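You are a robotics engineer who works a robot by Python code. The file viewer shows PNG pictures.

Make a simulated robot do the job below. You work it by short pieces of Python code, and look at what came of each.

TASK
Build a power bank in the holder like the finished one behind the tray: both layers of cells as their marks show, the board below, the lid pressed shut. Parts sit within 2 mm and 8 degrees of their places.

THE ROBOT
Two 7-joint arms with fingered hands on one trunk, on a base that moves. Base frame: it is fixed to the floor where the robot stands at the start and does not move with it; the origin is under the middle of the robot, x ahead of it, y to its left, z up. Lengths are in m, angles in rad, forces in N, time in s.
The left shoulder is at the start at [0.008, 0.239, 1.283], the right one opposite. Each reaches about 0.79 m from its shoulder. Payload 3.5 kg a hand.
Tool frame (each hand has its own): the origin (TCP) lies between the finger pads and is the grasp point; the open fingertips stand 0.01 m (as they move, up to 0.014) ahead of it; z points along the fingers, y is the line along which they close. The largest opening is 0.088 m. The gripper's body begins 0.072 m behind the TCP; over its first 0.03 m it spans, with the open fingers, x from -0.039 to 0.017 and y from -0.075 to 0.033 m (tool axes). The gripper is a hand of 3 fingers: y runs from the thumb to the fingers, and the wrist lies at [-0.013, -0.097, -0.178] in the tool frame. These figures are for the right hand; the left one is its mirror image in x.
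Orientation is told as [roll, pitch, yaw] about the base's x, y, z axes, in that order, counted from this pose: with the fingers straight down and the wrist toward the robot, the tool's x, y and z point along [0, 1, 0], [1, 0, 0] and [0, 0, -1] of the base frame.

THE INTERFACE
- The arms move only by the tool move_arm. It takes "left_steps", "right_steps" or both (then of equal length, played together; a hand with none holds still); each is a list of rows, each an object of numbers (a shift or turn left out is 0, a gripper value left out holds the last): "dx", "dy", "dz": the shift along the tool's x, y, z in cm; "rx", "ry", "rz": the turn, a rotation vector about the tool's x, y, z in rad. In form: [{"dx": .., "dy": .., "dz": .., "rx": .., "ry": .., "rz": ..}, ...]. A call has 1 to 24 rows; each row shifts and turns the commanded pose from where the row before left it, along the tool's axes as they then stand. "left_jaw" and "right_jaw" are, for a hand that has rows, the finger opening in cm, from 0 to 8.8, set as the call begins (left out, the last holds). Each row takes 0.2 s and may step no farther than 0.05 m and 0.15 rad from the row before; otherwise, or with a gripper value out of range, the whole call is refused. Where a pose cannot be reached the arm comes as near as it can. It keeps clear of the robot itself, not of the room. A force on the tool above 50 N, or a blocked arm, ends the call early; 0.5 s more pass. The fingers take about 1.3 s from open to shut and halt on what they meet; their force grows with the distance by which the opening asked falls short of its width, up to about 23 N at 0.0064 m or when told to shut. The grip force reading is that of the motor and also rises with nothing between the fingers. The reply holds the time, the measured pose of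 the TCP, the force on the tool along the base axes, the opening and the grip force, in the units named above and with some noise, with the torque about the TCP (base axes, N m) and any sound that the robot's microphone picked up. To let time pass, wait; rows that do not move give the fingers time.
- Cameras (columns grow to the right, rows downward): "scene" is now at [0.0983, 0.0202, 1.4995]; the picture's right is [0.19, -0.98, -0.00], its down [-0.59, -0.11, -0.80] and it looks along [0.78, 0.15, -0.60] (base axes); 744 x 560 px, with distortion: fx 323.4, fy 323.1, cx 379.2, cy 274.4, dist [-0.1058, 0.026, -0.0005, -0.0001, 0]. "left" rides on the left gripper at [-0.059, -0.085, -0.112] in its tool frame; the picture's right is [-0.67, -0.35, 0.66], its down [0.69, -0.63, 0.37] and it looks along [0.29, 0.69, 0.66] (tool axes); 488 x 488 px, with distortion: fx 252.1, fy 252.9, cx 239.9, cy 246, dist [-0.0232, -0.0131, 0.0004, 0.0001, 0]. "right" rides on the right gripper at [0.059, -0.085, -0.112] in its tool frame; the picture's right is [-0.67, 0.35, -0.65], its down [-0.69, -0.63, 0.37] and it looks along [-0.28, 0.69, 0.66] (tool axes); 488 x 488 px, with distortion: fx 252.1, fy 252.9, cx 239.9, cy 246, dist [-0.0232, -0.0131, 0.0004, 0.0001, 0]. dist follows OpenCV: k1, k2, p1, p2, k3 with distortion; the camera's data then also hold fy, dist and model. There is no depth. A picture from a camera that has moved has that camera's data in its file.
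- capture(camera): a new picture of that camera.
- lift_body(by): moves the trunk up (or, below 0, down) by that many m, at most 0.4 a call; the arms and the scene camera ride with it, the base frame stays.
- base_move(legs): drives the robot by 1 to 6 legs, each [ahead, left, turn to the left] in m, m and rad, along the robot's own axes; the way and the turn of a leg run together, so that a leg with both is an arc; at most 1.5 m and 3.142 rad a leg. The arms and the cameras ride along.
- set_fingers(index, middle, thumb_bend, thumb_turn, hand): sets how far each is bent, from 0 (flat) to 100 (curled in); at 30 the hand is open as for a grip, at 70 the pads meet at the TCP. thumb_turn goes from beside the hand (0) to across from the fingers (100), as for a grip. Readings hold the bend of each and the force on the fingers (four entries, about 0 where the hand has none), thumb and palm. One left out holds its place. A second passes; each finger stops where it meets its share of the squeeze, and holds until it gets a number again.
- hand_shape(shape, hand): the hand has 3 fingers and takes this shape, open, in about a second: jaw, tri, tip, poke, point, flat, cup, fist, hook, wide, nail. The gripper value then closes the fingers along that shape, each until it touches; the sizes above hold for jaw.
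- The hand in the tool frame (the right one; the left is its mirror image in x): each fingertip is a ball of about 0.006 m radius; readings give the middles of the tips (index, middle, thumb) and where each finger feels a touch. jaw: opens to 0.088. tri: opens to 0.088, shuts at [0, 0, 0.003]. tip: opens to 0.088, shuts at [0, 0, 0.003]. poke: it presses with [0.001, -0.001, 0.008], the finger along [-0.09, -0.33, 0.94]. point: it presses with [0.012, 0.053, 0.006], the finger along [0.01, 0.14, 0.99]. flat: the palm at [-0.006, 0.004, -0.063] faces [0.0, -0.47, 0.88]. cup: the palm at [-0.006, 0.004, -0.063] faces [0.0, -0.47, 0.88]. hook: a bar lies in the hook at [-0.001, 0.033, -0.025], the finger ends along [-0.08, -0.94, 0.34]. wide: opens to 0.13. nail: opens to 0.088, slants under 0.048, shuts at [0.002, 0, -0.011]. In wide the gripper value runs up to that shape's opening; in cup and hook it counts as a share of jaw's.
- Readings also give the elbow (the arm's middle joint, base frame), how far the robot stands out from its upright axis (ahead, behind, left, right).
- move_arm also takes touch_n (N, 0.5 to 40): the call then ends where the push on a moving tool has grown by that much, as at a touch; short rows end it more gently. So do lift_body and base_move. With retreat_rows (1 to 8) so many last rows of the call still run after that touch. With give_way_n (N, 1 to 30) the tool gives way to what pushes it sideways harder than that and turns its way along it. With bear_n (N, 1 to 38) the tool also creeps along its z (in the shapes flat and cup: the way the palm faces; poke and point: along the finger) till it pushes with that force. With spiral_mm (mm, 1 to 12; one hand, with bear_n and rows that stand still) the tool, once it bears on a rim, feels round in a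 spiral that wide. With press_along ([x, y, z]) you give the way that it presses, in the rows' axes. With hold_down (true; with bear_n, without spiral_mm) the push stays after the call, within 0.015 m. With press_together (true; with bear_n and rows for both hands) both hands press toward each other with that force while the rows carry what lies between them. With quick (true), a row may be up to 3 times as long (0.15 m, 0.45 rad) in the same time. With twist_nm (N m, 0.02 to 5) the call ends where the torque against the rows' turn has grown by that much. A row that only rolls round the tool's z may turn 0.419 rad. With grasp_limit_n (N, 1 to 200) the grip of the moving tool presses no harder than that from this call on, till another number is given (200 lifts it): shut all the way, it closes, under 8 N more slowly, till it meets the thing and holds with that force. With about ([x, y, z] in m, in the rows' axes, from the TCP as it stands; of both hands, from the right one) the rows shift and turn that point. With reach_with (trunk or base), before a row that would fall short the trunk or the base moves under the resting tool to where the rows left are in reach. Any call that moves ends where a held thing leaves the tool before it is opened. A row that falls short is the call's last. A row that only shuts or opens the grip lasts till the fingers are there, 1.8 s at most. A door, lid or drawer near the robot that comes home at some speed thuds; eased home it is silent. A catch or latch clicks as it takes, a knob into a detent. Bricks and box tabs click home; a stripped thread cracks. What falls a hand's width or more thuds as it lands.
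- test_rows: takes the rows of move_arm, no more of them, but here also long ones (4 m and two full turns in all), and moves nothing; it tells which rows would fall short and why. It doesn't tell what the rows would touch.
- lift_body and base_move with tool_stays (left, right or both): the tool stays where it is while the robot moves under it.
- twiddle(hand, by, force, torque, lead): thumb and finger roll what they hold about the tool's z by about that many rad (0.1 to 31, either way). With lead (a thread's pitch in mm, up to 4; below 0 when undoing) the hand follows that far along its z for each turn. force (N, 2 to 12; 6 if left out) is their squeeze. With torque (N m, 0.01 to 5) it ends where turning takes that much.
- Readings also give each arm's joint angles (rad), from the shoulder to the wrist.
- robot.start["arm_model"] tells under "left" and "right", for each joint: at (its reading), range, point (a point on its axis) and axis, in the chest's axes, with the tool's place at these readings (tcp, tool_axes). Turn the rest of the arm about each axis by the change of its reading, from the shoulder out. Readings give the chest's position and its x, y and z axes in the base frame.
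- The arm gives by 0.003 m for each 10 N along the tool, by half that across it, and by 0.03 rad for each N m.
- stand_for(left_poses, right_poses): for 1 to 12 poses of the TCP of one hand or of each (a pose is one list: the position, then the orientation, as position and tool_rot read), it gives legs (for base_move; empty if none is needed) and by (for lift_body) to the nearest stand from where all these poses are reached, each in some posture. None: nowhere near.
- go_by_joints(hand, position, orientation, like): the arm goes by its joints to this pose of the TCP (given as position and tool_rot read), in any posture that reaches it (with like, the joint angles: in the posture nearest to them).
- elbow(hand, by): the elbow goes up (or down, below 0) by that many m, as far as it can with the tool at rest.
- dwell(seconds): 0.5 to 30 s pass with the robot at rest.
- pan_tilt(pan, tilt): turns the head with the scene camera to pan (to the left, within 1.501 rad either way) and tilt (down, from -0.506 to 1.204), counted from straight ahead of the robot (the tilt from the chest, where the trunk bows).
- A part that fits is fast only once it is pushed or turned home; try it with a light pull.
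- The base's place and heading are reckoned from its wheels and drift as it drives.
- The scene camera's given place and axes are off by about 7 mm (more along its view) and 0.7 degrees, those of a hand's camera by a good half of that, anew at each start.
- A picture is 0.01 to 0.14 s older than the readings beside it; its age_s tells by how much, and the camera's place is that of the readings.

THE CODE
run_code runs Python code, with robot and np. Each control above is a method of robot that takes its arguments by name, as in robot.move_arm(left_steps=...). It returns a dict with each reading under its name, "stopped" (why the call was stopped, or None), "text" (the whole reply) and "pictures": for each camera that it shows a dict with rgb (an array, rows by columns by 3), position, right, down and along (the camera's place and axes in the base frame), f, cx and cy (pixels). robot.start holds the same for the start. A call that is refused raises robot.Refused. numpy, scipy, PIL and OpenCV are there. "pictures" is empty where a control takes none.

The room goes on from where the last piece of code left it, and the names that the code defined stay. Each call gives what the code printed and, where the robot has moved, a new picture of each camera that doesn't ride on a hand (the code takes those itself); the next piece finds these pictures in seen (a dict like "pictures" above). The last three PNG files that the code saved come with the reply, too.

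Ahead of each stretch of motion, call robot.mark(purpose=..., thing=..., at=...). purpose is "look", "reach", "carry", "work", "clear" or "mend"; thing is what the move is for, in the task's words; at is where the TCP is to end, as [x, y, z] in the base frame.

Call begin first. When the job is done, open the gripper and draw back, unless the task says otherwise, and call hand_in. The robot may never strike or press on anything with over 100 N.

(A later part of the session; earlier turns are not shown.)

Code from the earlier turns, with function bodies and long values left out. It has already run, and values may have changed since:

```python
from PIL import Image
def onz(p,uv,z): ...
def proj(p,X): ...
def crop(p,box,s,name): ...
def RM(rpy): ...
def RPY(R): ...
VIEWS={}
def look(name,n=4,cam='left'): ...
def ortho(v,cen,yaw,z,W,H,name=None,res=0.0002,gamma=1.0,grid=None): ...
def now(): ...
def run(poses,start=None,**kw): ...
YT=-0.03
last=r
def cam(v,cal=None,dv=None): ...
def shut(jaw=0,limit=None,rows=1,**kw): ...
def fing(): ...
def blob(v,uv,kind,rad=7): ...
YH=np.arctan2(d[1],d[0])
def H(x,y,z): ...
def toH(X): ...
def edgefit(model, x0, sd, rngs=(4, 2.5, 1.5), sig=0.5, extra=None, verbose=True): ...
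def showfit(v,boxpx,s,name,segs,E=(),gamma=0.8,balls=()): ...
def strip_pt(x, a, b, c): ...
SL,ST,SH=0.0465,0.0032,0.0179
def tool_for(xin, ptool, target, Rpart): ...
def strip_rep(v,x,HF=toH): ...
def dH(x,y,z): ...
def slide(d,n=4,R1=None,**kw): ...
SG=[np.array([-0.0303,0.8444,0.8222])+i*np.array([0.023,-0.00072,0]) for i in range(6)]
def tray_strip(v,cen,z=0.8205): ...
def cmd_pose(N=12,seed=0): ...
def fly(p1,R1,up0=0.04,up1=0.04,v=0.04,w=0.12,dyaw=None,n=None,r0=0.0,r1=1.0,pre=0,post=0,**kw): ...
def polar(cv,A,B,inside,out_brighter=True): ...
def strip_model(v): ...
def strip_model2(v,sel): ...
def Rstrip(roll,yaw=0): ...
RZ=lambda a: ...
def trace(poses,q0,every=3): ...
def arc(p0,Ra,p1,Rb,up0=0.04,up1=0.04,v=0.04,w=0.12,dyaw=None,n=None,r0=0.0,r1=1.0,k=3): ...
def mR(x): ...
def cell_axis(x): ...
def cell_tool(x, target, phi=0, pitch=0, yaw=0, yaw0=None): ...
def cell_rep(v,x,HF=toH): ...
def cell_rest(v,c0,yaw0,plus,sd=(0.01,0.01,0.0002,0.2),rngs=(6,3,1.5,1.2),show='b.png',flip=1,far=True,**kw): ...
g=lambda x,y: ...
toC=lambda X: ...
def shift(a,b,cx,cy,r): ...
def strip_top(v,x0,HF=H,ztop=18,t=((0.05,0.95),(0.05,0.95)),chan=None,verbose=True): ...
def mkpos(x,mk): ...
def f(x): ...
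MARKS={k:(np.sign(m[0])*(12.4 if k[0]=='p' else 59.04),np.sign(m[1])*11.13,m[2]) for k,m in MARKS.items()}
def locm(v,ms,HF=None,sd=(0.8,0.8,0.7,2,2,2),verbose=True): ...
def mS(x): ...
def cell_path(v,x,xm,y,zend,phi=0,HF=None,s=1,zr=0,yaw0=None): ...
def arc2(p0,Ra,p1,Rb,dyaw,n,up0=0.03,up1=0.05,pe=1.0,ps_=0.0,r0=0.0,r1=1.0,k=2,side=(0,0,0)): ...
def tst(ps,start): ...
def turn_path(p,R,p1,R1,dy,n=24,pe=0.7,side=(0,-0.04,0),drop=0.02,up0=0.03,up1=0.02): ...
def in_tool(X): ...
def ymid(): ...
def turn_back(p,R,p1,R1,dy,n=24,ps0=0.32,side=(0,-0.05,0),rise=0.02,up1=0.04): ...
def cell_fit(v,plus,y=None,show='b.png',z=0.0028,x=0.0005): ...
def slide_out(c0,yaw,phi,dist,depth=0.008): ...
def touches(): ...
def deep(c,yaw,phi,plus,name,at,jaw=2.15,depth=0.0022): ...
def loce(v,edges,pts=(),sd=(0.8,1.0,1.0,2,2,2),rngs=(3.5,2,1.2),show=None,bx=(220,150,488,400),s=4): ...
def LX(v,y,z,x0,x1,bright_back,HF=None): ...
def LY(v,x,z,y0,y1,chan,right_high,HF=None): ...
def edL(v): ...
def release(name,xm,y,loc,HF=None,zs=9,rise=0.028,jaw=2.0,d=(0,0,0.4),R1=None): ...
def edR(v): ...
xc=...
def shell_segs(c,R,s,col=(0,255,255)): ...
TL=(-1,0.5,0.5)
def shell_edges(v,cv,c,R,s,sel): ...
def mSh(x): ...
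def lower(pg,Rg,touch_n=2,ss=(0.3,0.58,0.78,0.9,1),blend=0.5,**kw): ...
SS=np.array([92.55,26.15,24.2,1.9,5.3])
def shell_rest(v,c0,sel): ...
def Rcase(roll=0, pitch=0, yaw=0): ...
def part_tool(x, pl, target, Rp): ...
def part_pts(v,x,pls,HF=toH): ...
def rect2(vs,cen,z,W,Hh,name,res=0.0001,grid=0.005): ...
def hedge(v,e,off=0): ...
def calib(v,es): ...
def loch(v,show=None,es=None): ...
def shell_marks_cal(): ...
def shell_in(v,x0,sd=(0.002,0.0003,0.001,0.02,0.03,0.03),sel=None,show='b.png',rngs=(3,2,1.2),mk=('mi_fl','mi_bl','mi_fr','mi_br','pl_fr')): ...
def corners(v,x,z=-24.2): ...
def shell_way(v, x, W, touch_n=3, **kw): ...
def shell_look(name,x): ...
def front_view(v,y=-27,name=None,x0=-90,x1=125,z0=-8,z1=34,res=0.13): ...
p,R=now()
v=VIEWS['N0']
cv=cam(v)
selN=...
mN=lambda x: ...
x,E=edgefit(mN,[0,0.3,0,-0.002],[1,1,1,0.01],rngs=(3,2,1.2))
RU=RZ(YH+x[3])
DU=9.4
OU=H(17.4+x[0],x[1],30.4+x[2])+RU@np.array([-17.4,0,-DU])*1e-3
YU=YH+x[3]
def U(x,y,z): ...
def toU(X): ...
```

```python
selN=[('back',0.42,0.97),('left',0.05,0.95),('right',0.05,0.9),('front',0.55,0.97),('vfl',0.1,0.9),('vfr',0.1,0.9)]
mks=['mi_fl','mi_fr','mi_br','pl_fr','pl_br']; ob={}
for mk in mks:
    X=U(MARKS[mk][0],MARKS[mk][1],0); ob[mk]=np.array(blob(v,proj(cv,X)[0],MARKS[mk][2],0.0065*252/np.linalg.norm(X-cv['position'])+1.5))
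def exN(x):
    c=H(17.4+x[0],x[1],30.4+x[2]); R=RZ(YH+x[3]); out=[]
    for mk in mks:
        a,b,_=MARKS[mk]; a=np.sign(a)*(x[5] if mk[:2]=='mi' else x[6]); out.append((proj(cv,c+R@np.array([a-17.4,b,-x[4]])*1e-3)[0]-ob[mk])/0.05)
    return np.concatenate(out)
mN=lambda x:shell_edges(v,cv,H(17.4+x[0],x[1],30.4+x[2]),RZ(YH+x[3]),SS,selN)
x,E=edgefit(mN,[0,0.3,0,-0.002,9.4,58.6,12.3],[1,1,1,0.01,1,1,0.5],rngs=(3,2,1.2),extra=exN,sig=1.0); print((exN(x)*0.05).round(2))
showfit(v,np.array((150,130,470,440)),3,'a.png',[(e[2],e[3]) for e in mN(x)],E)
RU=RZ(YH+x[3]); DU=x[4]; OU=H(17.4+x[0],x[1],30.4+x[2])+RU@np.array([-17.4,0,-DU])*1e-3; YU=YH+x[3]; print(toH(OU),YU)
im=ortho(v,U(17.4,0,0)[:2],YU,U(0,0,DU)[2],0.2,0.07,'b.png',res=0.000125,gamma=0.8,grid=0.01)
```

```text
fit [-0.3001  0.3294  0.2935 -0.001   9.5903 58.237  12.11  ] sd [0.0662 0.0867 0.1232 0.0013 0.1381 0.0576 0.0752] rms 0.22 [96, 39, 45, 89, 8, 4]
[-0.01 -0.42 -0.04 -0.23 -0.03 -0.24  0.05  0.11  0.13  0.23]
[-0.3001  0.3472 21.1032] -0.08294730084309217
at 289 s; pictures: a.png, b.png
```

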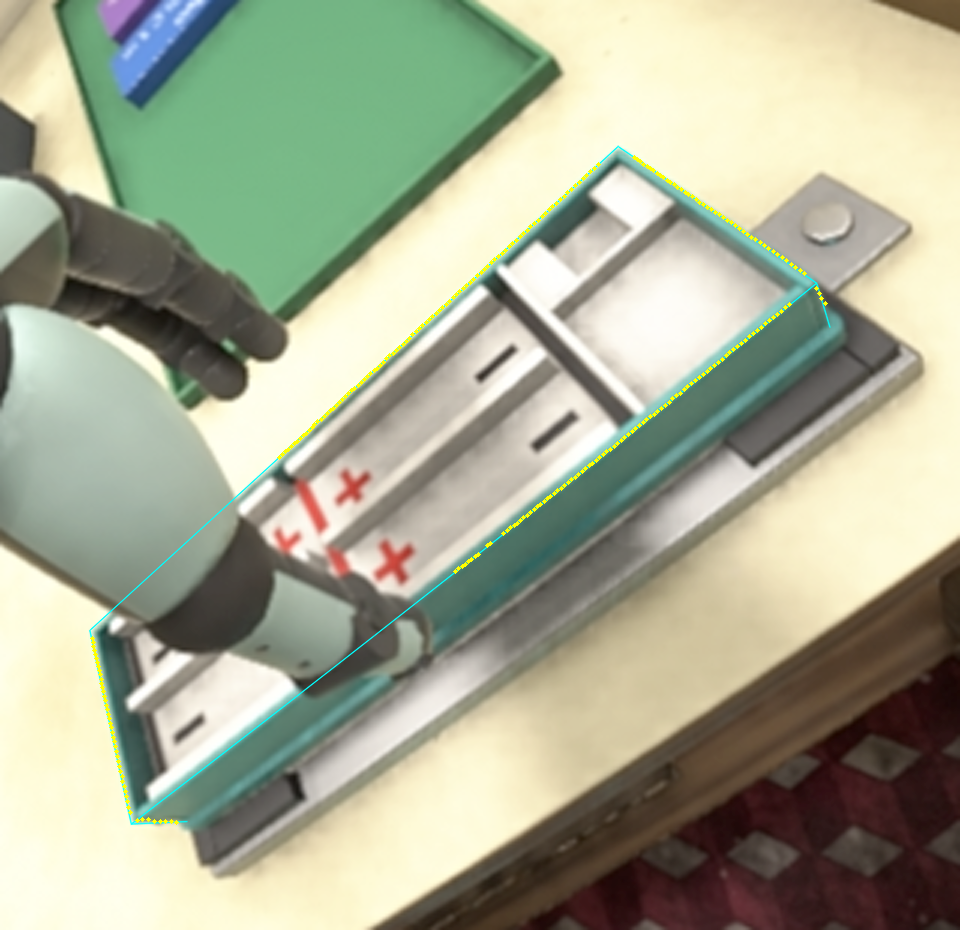

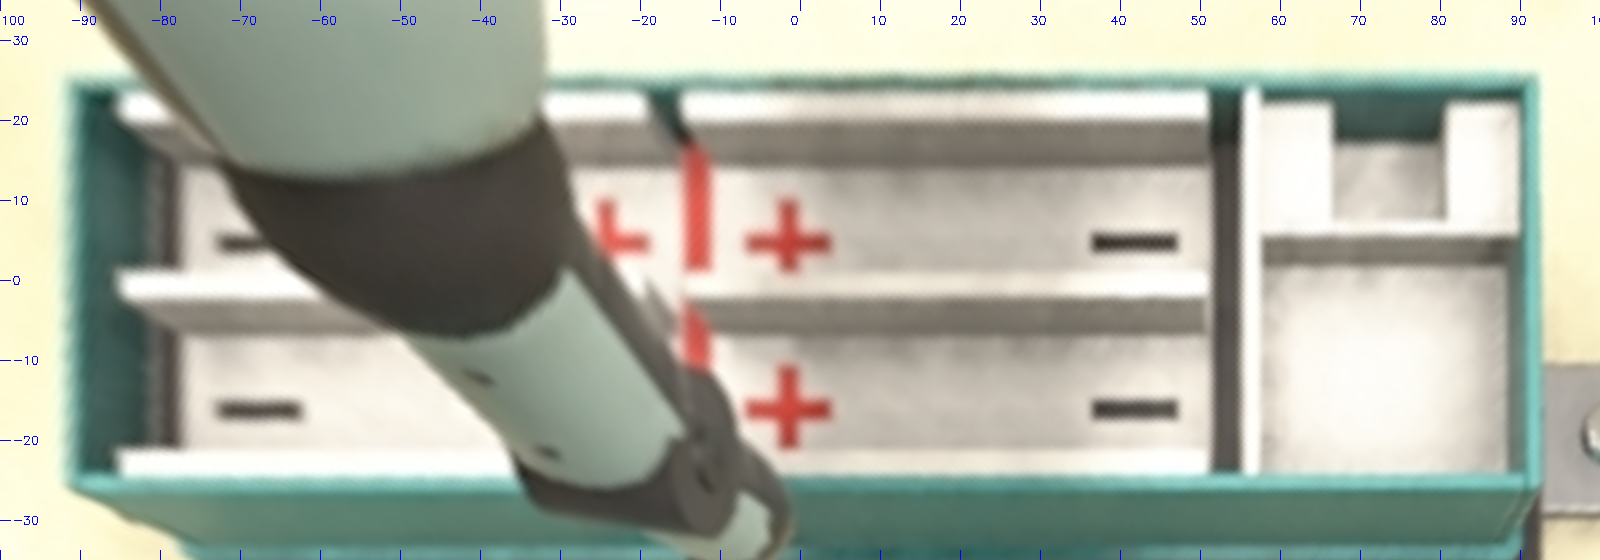

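```python
OU=OU+RU@np.array([0.0,-0.25,-0.4])*1e-3
MU={}
for mk in mks: MU[mk]=toU(onz(cv,ob[mk],OU[2])); print(mk,MU[mk].round(2))
print(toH(OU))
p,R,_=cmd_pose(); p1=np.array([SG[5][0],SG[5][1],0.834]); R1=RM([0,0,YT])
ps=arc(p,R,p1,R1,0.02,0.05); print(len(ps),tst(ps,(p,R)))
try:
    q0=np.array(last['left_joint angles']); trace(ps,q0)
except Exception as e: print('trace',e)
```

```text
mi_fl [-58.68 -10.94   0.  ]
mi_fr [ 58.13 -10.81   0.  ]
mi_br [58.11 11.49  0.  ]
pl_fr [ 11.96 -10.59   0.  ]
pl_br [11.95 11.87  0.  ]
[-0.3003  0.0972 20.7032]
16 (np.float64(0.116), np.float64(2.95), 'every row is in reach')
0 [ 0.49  0.01 -0.47  1.9   0.53 -2.48  2.01] 0.0 0.0 elb [0.12 0.52 0.9 ] wr [0.36 0.55 1.05]
3 [ 0.41  0.29 -0.41  2.13  0.74 -2.32  1.73] 0.0 0.0 elb [0.04 0.57 0.9 ] wr [0.28 0.6  1.05]
6 [ 0.24  0.66 -0.22  2.23  0.97 -1.84  1.21] 0.0 0.0 elb [-0.07  0.61  0.94] wr [0.18 0.66 1.05]
9 [ 0.04  0.86  0.06  2.1   1.31 -1.46  0.49] 0.0 0.0 elb [-0.15  0.61  0.98] wr [0.09 0.74 1.05]
12 [-0.01  0.91  0.23  1.8   1.76 -1.48 -0.23] 0.0 0.0 elb [-0.17  0.6   0.99] wr [0.02 0.82 1.04]
15 [ 0.03  0.91  0.25  1.59  1.92 -1.59 -0.53] 0.0 0.0 elb [-0.16  0.61  0.99] wr [-0.01  0.86  1.01]
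at 289 s; pictures: scene
```

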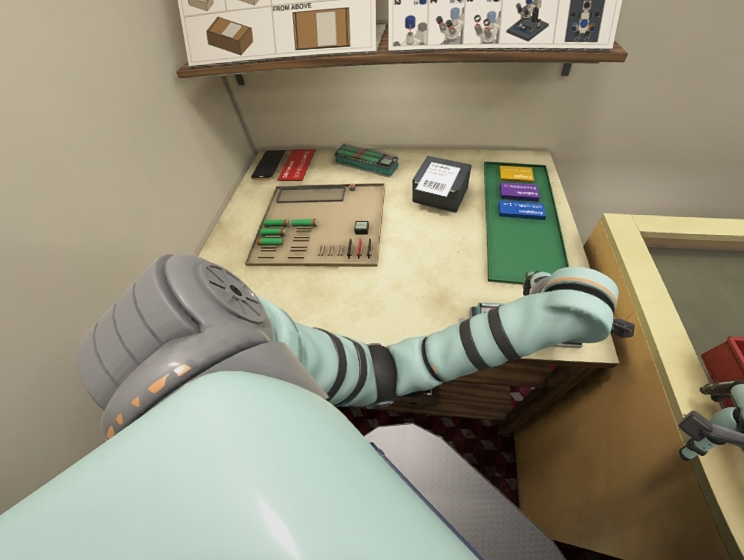

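```python
OU=H(-0.45,0.1,21.1); DU=9.2
MARKS_L=dict(MARKS); MARKS={k:(np.sign(a)*(58.5 if k[:2]=='mi' else 12.2),b,c_) for k,(a,b,c_) in MARKS_L.items()}
robot.mark(purpose='reach',thing='black contact strip',at=[round(float(SG[5][0]),4),round(float(SG[5][1]),4),0.82])
fly(p1,R1,up0=0.02,up1=0.05,left_jaw=1.0)
v=look('N1',4); x,E=tray_strip(v,SG[5][:2]); 
Rz=RZ(x[3]); W=lambda a,b,c_:x[:3]+Rz@np.array([b*ST/2,a*SL/2,-c_*SH])
segs=[(W(-1,1,0),W(1,1,0)),(W(-1,-1,0),W(1,-1,0)),(W(-1,1,0),W(-1,1,1)),(W(-1,-1,1),W(1,-1,1)),(W(-1,-1,0),W(-1,-1,1)),(W(1,-1,0),W(1,-1,1))]
showfit(v,np.array((200,200,400,400)),5,'a.png',segs,E); print(x[:3]-SG[5])
```

```text
t 293.1 stop: None p [0.0855 0.8411 0.8337] rpy [-0.003   0.0029 -0.0276] F [0.6, 0.3, 0.2] M [0.0, 0.02, 0.05] w 0.0084 g 0.1 elb [-0.1834, 0.6242, 1.0209]
fit [ 0.0847  0.8416  0.8205 -0.0287] sd [0.0002 0.0001 0.0001 0.0051] rms 0.24 [11, 8, 5]
[ 0.      0.0008 -0.0017]
at 293 s; pictures: scene, a.png
```

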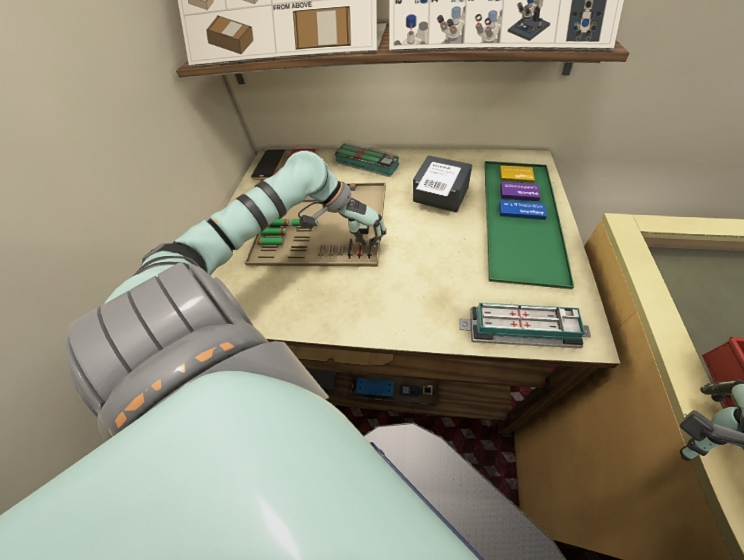

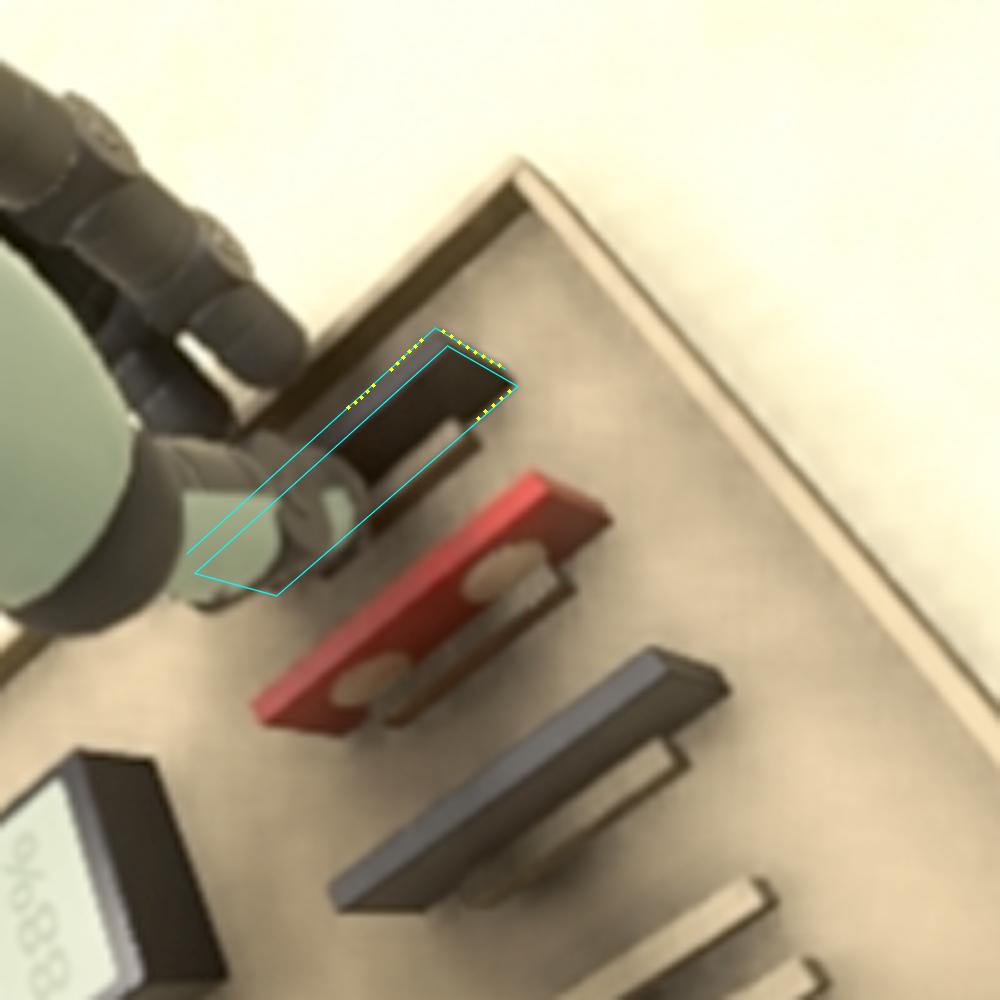

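```python
def strip_pick(x,yaw,name,at,thing,z=0.8195):
    Rg=RM([0,0,yaw]); pg=np.array([x[0],x[1],z])-Rg@np.array([0.001,-0.0010,0])
    lower(pg,Rg,ss=(0.35,0.68,0.9,1)); print(in_tool(x[:3]))
    shut(0,limit=10); fing()
    robot.mark(purpose='carry',thing=thing,at=np.round(at,4).tolist())
    slide([0,0,0.016],n=3); fing()
    v=look(name,4); xs,E=edgefit(strip_model(v),[0.001,ymid(),-0.001,0,0,0],[0.002,0.0001,0.002,0.05,0.03,0.03],rngs=(4,2.5,1.5))
    showfit(v,np.array((200,220,380,400)),5,'a.png',[(e[2],e[3]) for e in strip_model(v)(xs)],E); return xs
xs=strip_pick(x,YT,'N2',U(-70.6,0,19),'black contact strip')
```

```text
t 294.2 stop: None p [0.0864 0.8417 0.8193] rpy [-0.0032  0.0039 -0.0279] F [-0.1, -0.5, 0.5] M [0.01, -0.03, -0.02] w 0.0084 g 0.1 elb [-0.1764, 0.62, 1.011]
tips [[-0.0051, 0.0095, 0.0031], [0.009, 0.0107, 0.0037], [-0.0005, -0.0123, 0.0034]] ff [0.0, 0.0, 0.0, 0.0, 0.0, 0.0] q [0.003, 1.005, 0.129, 1.587, 1.946, -1.421, -0.593]
[-0.17 -1.65 -1.16]
t 295.1 stop: None p [0.0865 0.8416 0.8189] rpy [-0.0039  0.0026 -0.0289] F [2.3, -0.7, 0.3] M [0.02, 0.02, 0.03] w 0.0002 g 10.0 elb [-0.1764, 0.62, 1.011]
   > left_mean force: [0.63, -0.2, 0.57]
   > left_touch: [[-0.0052, 0.0014, 0.0042], [0.0089, 0.0009, 0.0032], [0.0009, -0.0027, 0.0029]]
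tips [[-0.0058, 0.004, 0.0039], [0.0081, 0.005, 0.0039], [-0.0004, -0.0067, 0.0033]] ff [8.0, 2.1, 0.1, 0.0, 8.2, 0.0] q [0.005, 1.005, 0.129, 1.588, 1.946, -1.421, -0.593]
t 296.1 stop: None p [0.0842 0.8421 0.8335] rpy [-0.0036  0.0027 -0.0281] F [0.4, -0.3, 0.5] M [-0.01, -0.01, 0.05] w 0.0006 g 9.8 elb [-0.179, 0.6206, 1.0216]
   > left_touch: [[-0.0044, 0.0026, 0.0026], [0.009, 0.0011, 0.0032], [0.0002, -0.0019, 0.0016]]
tips [[-0.0039, 0.0066, 0.003], [0.0081, 0.005, 0.0039], [0.0, -0.0063, 0.002]] ff [6.0, 3.3, 0.0, 0.0, 9.2, 0.1] q [-0.007, 1.038, 0.145, 1.618, 1.972, -1.429, -0.562]
fit [ 0.0004 -0.     -0.0011 -0.0034  0.0074 -0.0699] sd [0.0002 0.0001 0.0003 0.0087 0.0139 0.0101] rms 0.29 [11, 9, 19, 3, 2]
at 296 s; pictures: scene, a.png
```

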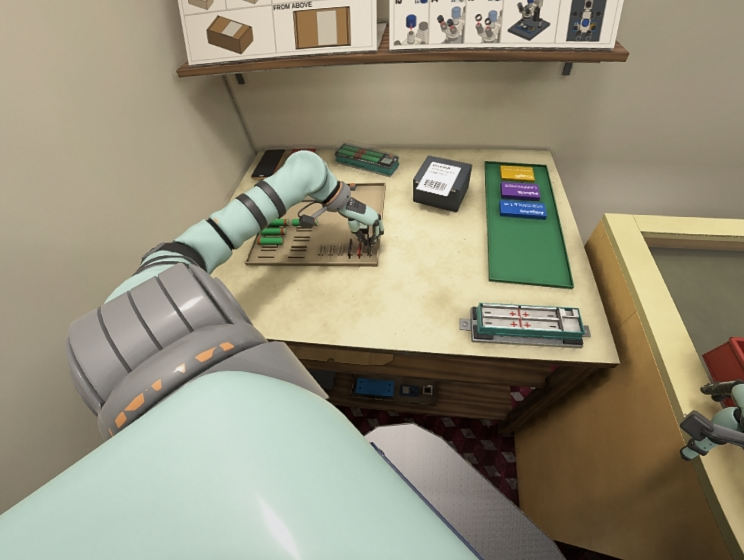

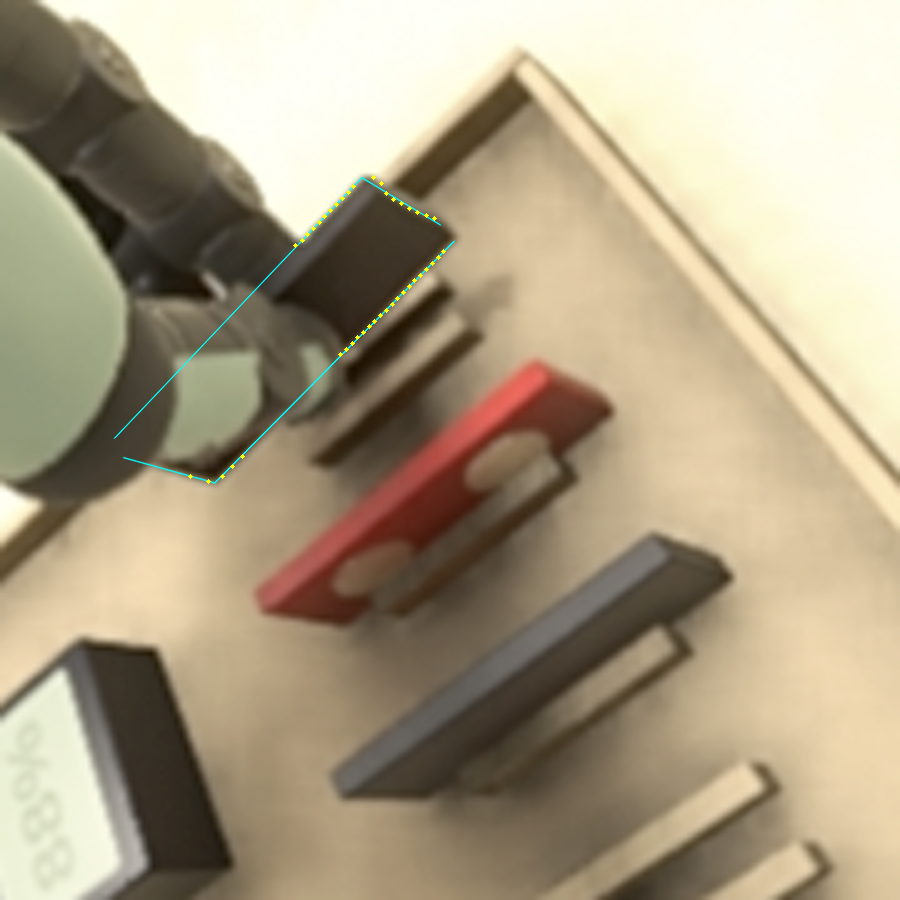

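```python
SELU={'front':0,}
def uedges(v,sel):
    cv=cam(v); return [(e[2],e[3],*e[4:]) for e in shell_edges(v,cv,U(17.4,0,DU),RU,SS,sel)]
def locu(v,ms,sel,show=None,sd=(1.5,1.5,1.5,2,2,2),bx=(180,150,488,440),rngs=(3,2,1.2)):
    v['dv']=np.zeros(6)
    if ms: locm(v,ms,U,sd=sd,verbose=False)
    cv=cam(v); pts=[]
    for mk in ms:
        X=U(MARKS[mk][0],MARKS[mk][1],0); pts.append((X,np.array(blob(v,proj(cv,X)[0],MARKS[mk][2],0.0065*252/np.linalg.norm(X-cv['position'])+1.5))))
    loce(v,uedges(v,sel),pts,sd=sd,rngs=rngs,show=show,bx=bx,s=3)
    print('marks',[(proj(cam(v),X)[0]-u).round(1).tolist() for X,u in pts])
pt,Rt=tool_for(xs,strip_pt(xs,-1,0,1),U(-70.6,-22.2,12.2),Rstrip(0.08)); print(pt,RPY(Rt))
fly(pt,Rt,up0=0.045,up1=0.04,post=0.008); fing()
v=look('N3',5); Image.fromarray(v['rgb']).resize((976,976),Image.BICUBIC).save('b.png')
showfit(v,np.array((200,130,460,420)),4,'a.png',[(e[0],e[1]) for e in uedges(v,[(k,0,1) for k in('front','back','left','right','vfl','fb')])]+[(e[2],e[3]) for e in strip_model(v)(xs)])
```

```text
[0.3043 0.6483 0.8628] [ 0.0723  0.0087 -0.1513]
t 298.9 stop: None p [0.3047 0.649  0.8617] rpy [ 0.0692  0.0147 -0.155 ] F [-0.5, -0.2, 0.3] M [0.0, -0.01, -0.02] w 0.0002 g 10.2 elb [-0.0684, 0.6533, 0.9717]
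   > left_touch: [[-0.005, 0.0017, 0.0031], [0.0085, 0.0027, 0.0025], [-0.0003, -0.0023, 0.0028]]
tips [[-0.0039, 0.0066, 0.003], [0.0092, 0.0065, 0.0031], [0.0, -0.0063, 0.002]] ff [6.1, 2.6, 0.0, 0.1, 8.7, 0.0] q [0.38, 0.806, -0.442, 2.173, 1.335, -1.492, 0.307]
at 299 s; pictures: scene, b.png, a.png
```

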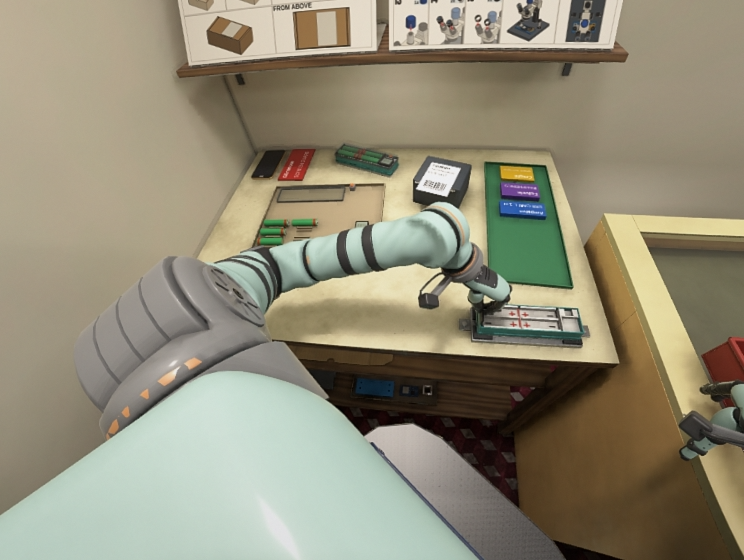

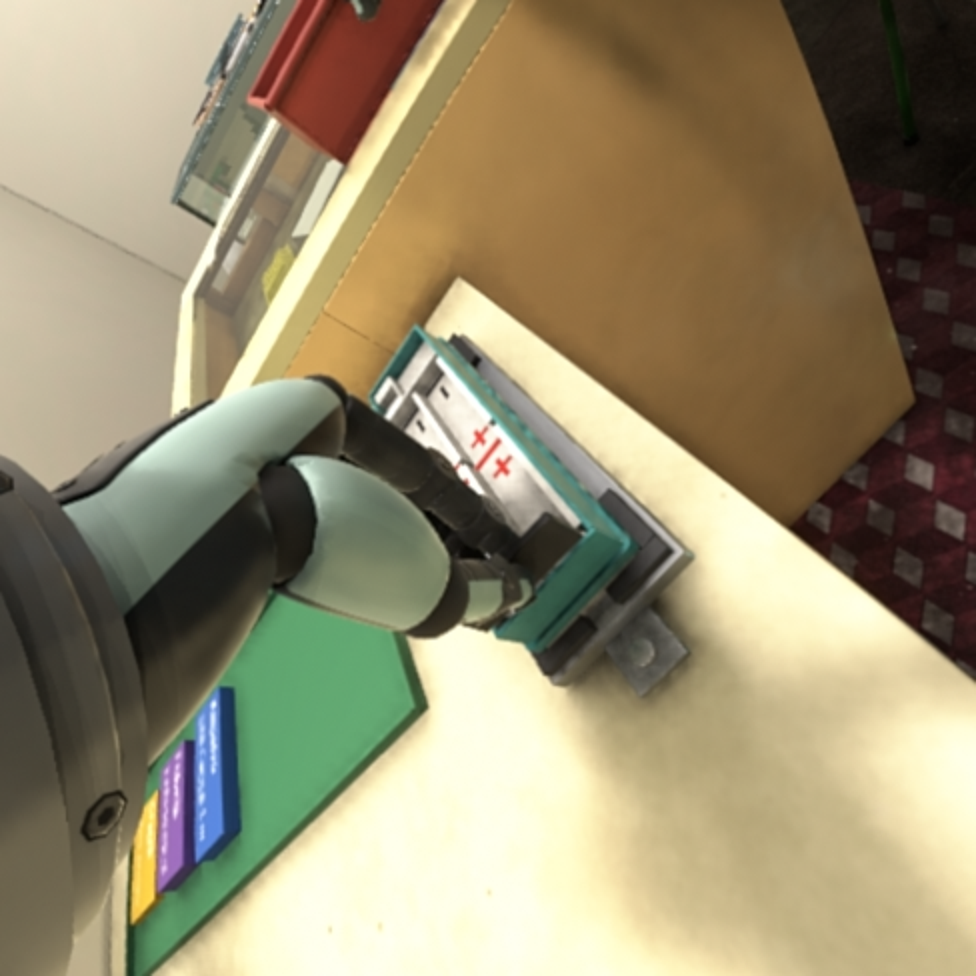

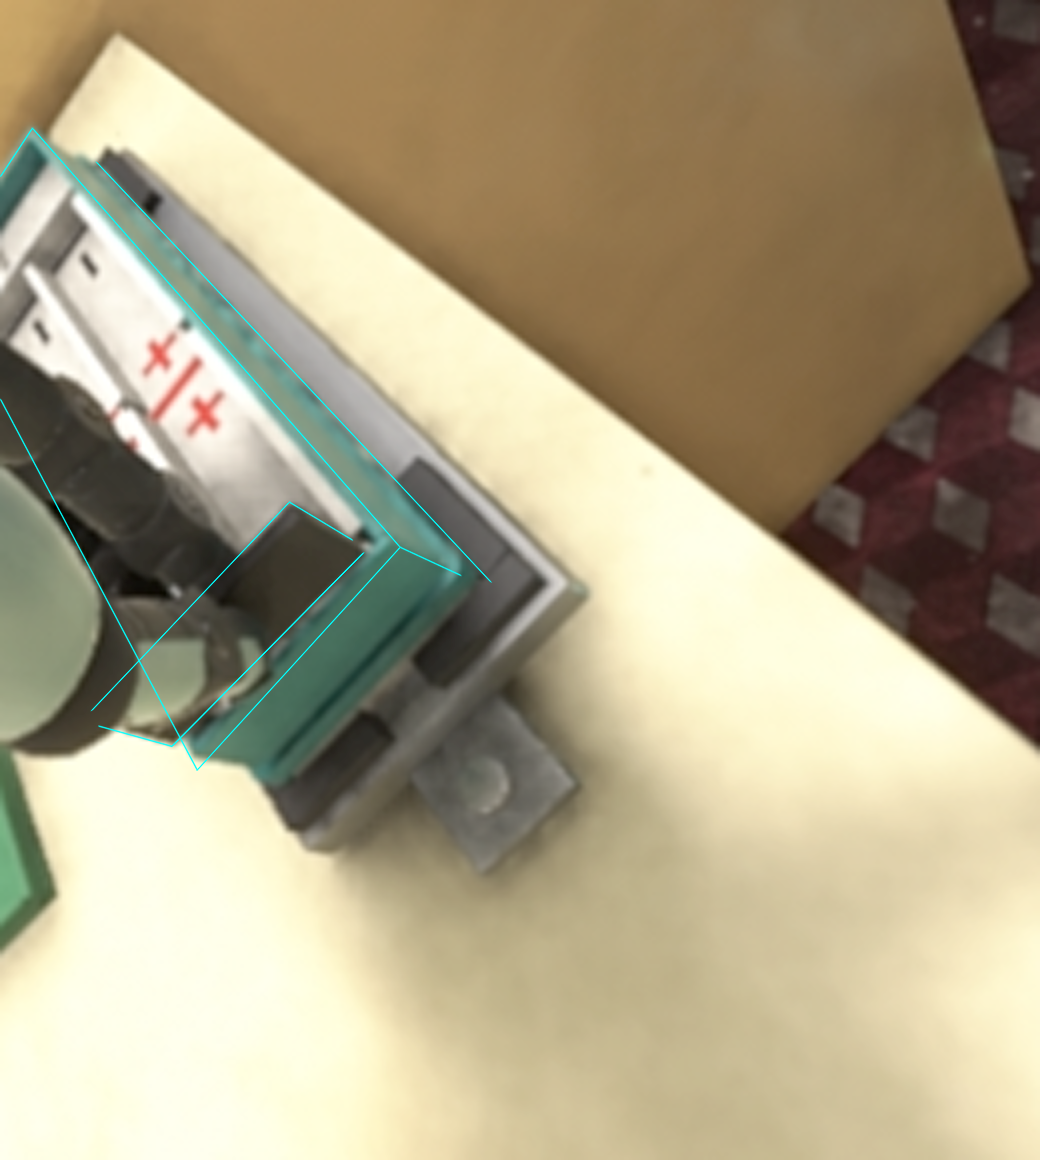

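```python
def ue(v,k,t0,t1):
    cv=cam(v); L0,L1,W=17.4-92.55,17.4+92.55,26.15; zt=DU; zs=DU-24.2; d=1.9; ce=U(17.4,0,-3)
    D=dict(left=(U(L0,-W,zt),U(L0,W,zt),U(L0,0,zt-5)),front=(U(L0,-W,zt),U(L1,-W,zt),U(0,-W,zt-5)),
      right=(U(L1,-W,zt),U(L1,W,zt),'t'),back=(U(L0,W,zt),U(L1,W,zt),'t'),vbl=(U(L0,W,zt),U(L0,W,zs+5.3),'t'),vfr=(U(L1,-W,zt),U(L1,-W,zs+5.3),'t'),
      lb=(U(L0-d,-W-d,zs),U(L0-d,W+d,zs),'t'),fb=(U(L0-d,-W-d,zs),U(L1+d,-W-d,zs),'t'),sbl=(U(L0-d,W+d,zs+5.3),U(L0-d,W+d,zs),'t'))
    A,B,m=D[k]
    return (A,B,t0,t1,polar(cv,A,B,ce,False),TL) if isinstance(m,str) else (A,B,t0,t1,polar(cv,A,B,m,True))
def locu(v,ms,sel,show=None,sd=(2,2,2,3,3,3),bx=(180,150,380,360),rngs=(4,2.5,1.2),s=5,more=()):
    v['dv']=np.zeros(6)
    if ms: locm(v,ms,U,sd=sd,verbose=False)
    cv=cam(v); pts=[]
    for mk in ms:
        X=U(MARKS[mk][0],MARKS[mk][1],0); pts.append((X,np.array(blob(v,proj(cv,X)[0],MARKS[mk][2],0.0065*252/np.linalg.norm(X-cv['position'])+1.5))))
    loce(v,[ue(v,*e) for e in sel]+list(more),pts,sd=sd,rngs=rngs,show=show,bx=bx,s=s)
    print('marks',[(proj(cam(v),X)[0]-u).round(1).tolist() for X,u in pts])
crop(v,(235,240,335,340),10,'b.png')
locu(v,['pl_fl','pl_fr','mi_fr','mi_br'],[('left',0.04,0.5),('right',0.05,0.9),('vbl',0.1,0.8),('lb',0.05,0.95),('fb',0.02,0.95)],show='a.png')
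```

```text
dv [-3.8  -0.99  2.76] [-1.5  3.6  2.3] [7, 24, 8, 43, 87]
marks [[-0.2, -0.0], [-0.2, 0.0], [-0.0, 0.0], [-0.0, 0.0]]
at 299 s; pictures: b.png, a.png
```

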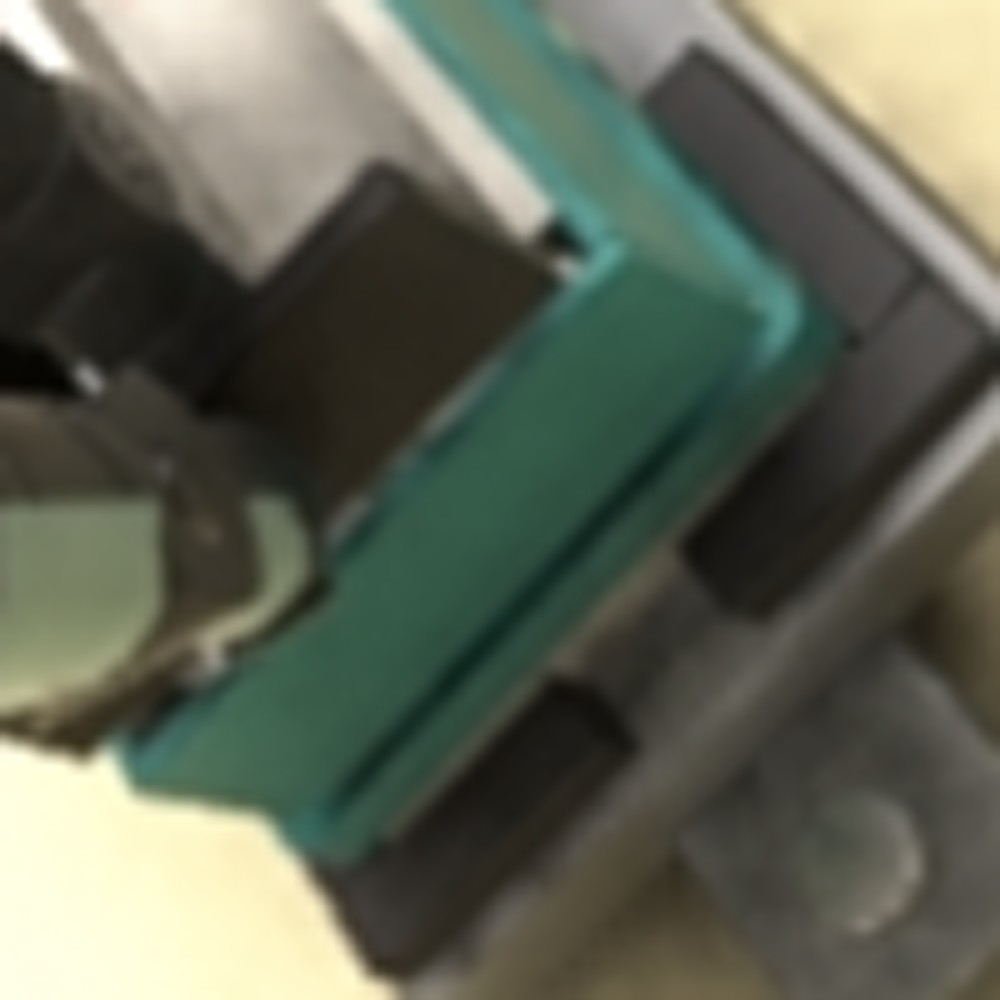

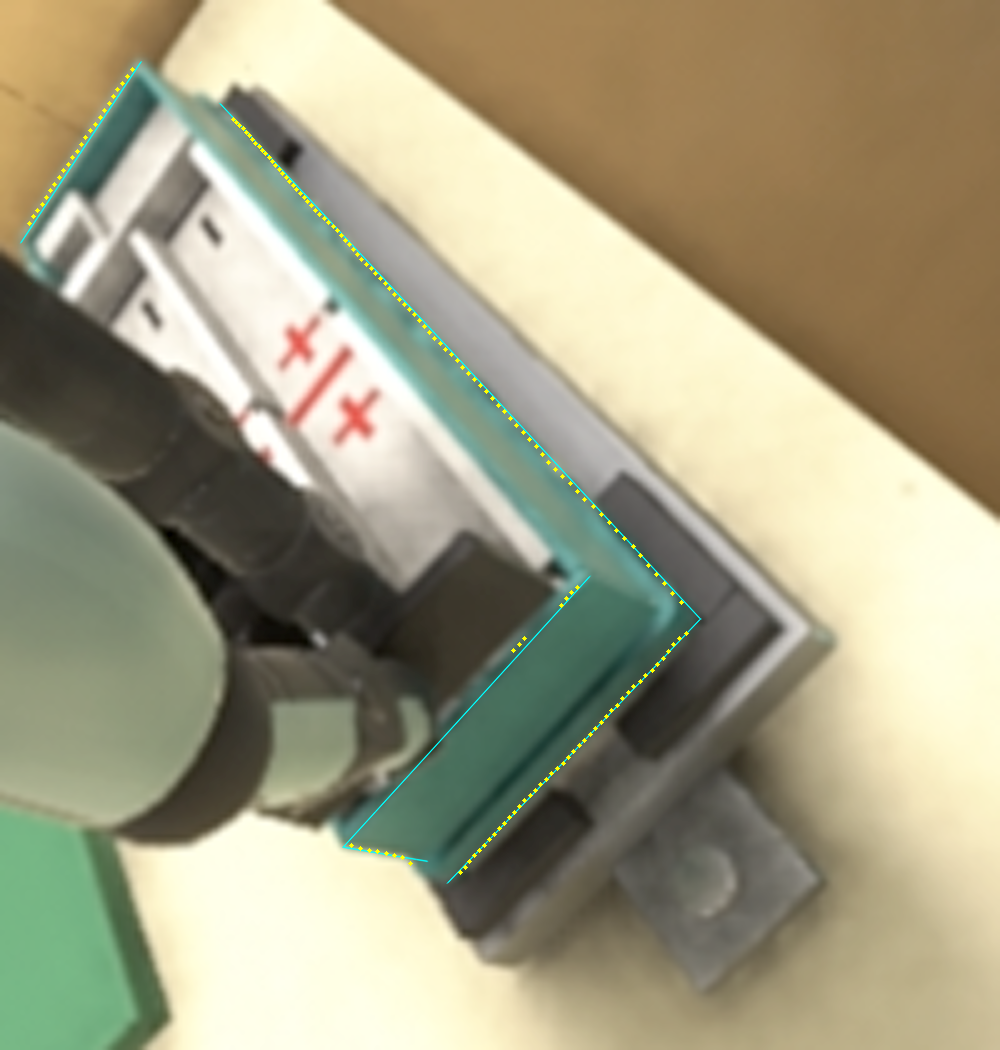

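```python
xs2,E=edgefit(strip_model2(v,[0,1,2,4]),[xs[0],-0.0001,*xs[2:]],[0.001,0.0003,0.001,0.05,0.03,0.05],rngs=(3,1.5,1.0)); strip_rep(v,xs2,toU)
showfit(v,np.array((235,240,335,340)),10,'a.png',[(e[2],e[3]) for e in strip_model(v)(xs2)],E)
for k in['C2','C3','C4']:
    w=dict(VIEWS[k]); print(k,w.get('dv')); w['dv']=np.zeros(6)
    xc,E=edgefit(strip_model2(w,[0,1,2,3,4] if k=='C2' else [0,1]),[0.001,-0.0012,0.001,0,0,0.05] if k=='C2' else xc,[0.002,0.0002,0.002,0.05,0.03,0.05] if k=='C2' else [0.0003,0.0001,0.0005,0.01,0.01,0.01],rngs=(4,2.5,1.5)); strip_rep(w,xc)
    if k=='C3': showfit(w,np.array((215,220,355,360)),7,'b.png',[(e[2],e[3]) for e in strip_model(w)(xc)]+[(H(-75.3,-26.15,9.2),H(-75.3,26.15,9.2)),(H(-75.3,-26.15,9.2),H(100,-26.15,9.2))],E)
```

```text
fit [ 0.0003 -0.0001 -0.0007 -0.0053 -0.0106 -0.063 ] sd [0.0002 0.0003 0.0004 0.0094 0.0136 0.0107] rms 0.26 [11, 8, 21, 2]
bottom front [-74.53 -23.    13.97] bottom back [-74.17  23.43  16.64] top mid [-74.2   -0.81  33.17]
C2 [ 0.0002 -0.0002 -0.0004  0.0001  0.0006  0.0002]
fit [-0.     -0.0012  0.0013  0.0416 -0.0135  0.0688] sd [0.0002 0.0002 0.0003 0.009  0.0136 0.0099] rms 0.14 [9, 10, 21, 3, 2]
bottom front [-70.22 -23.67  13.55] bottom back [-69.6   22.82  12.83] top mid [-69.88  -0.15  31.09]
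C3 [-0.0004 -0.0006 -0.0002  0.0002 -0.0001  0.0009]
fit [-0.0001 -0.0012  0.0014  0.0422 -0.0111  0.069 ] sd [0.0002 0.0001 0.0003 0.0099 0.0094 0.0091] rms 0.56 [9, 9]
bottom front [-68.64 -22.76  -0.59] bottom back [-68.07  23.73  -1.11] top mid [-68.3    0.69  17.05]
C4 [-0.0003 -0.0006 -0.0003  0.0002 -0.      0.001 ]
fit [-0.     -0.0012  0.0013  0.0434 -0.0091  0.0686] sd [0.0001 0.0001 0.0003 0.01   0.0094 0.0091] rms 0.52 [8, 9]
bottom front [-68.37 -22.78  -0.59] bottom back [-67.82  23.72  -1.  ] top mid [-68.01   0.63  17.11]
at 299 s; pictures: a.png, b.png
```

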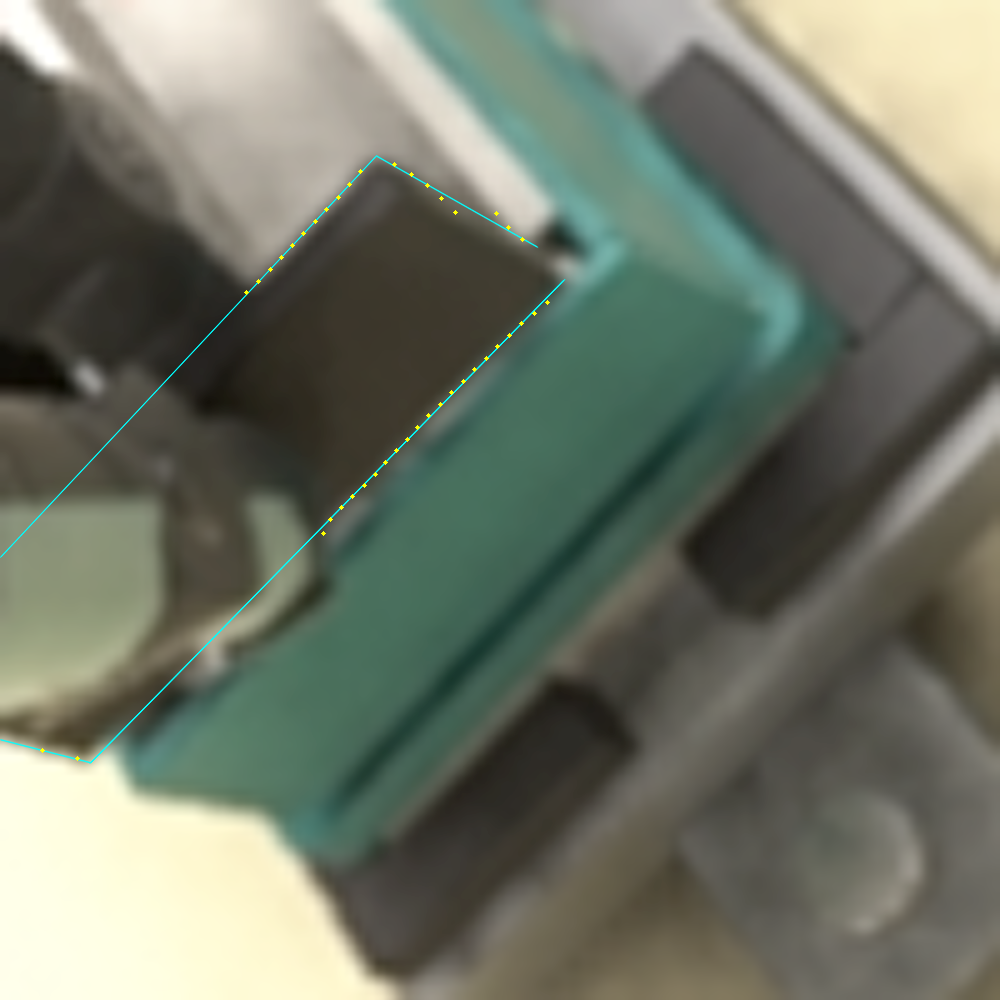

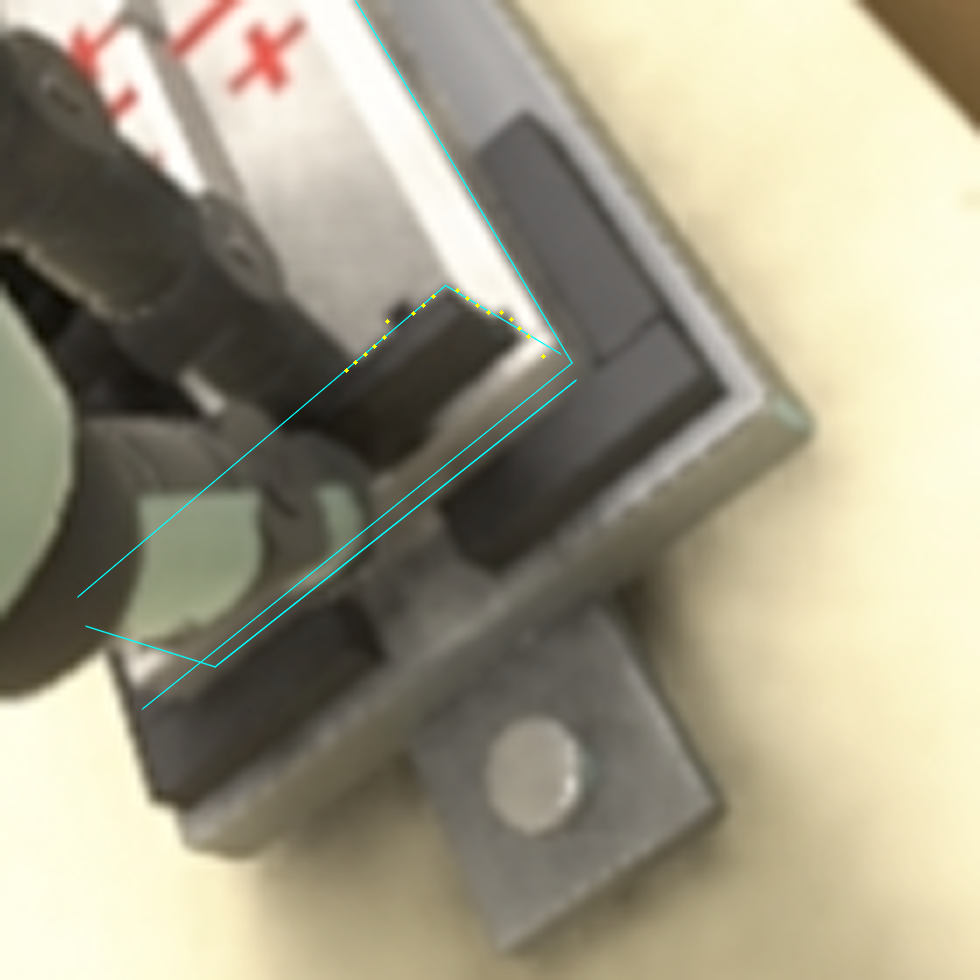

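```python
def biased(v,b):
    if 'tp0' not in v: v['tp0']=v['tp'].copy()
    v['tp']=v['tp0']+dH(*b); return v
SLEFT=dict(ms=['pl_fl','pl_fr','mi_fr','mi_br'],sel=[('left',0.04,0.5),('right',0.05,0.9),('vbl',0.1,0.8),('lb',0.05,0.95),('fb',0.02,0.95)])
biased(v,(-2.05,-0.5,0.85)); locu(v,**SLEFT,sd=(0.6,0.6,0.08,3,3,3)); strip_rep(v,xs2,toU)
biased(v,(-2.7,-0.7,1.6)); locu(v,**SLEFT,sd=(1,1,0.01,5,5,5),show='a.png'); strip_rep(v,xs2,toU)
```

```text
dv [-0.76 -0.12  0.03] [-3.  -4.2  1.9] [8, 24, 8, 44, 88]
marks [[-0.4, -0.1], [-0.3, -0.1], [-0.0, -0.0], [-0.1, 0.1]]
bottom front [-73.41 -22.64  12.1 ] bottom back [-73.05  23.78  14.73] top mid [-73.22  -0.44  31.28]
dv [-0.55  0.01  0.  ] [-5.9 -1.2  2.3] [8, 24, 8, 44, 87]
marks [[-0.3, -0.0], [-0.3, -0.0], [0.0, 0.0], [-0.1, 0.0]]
bottom front [-73.88 -22.76  12.89] bottom back [-73.54  23.67  15.37] top mid [-73.65  -0.5   32.  ]
at 299 s; pictures: a.png
```

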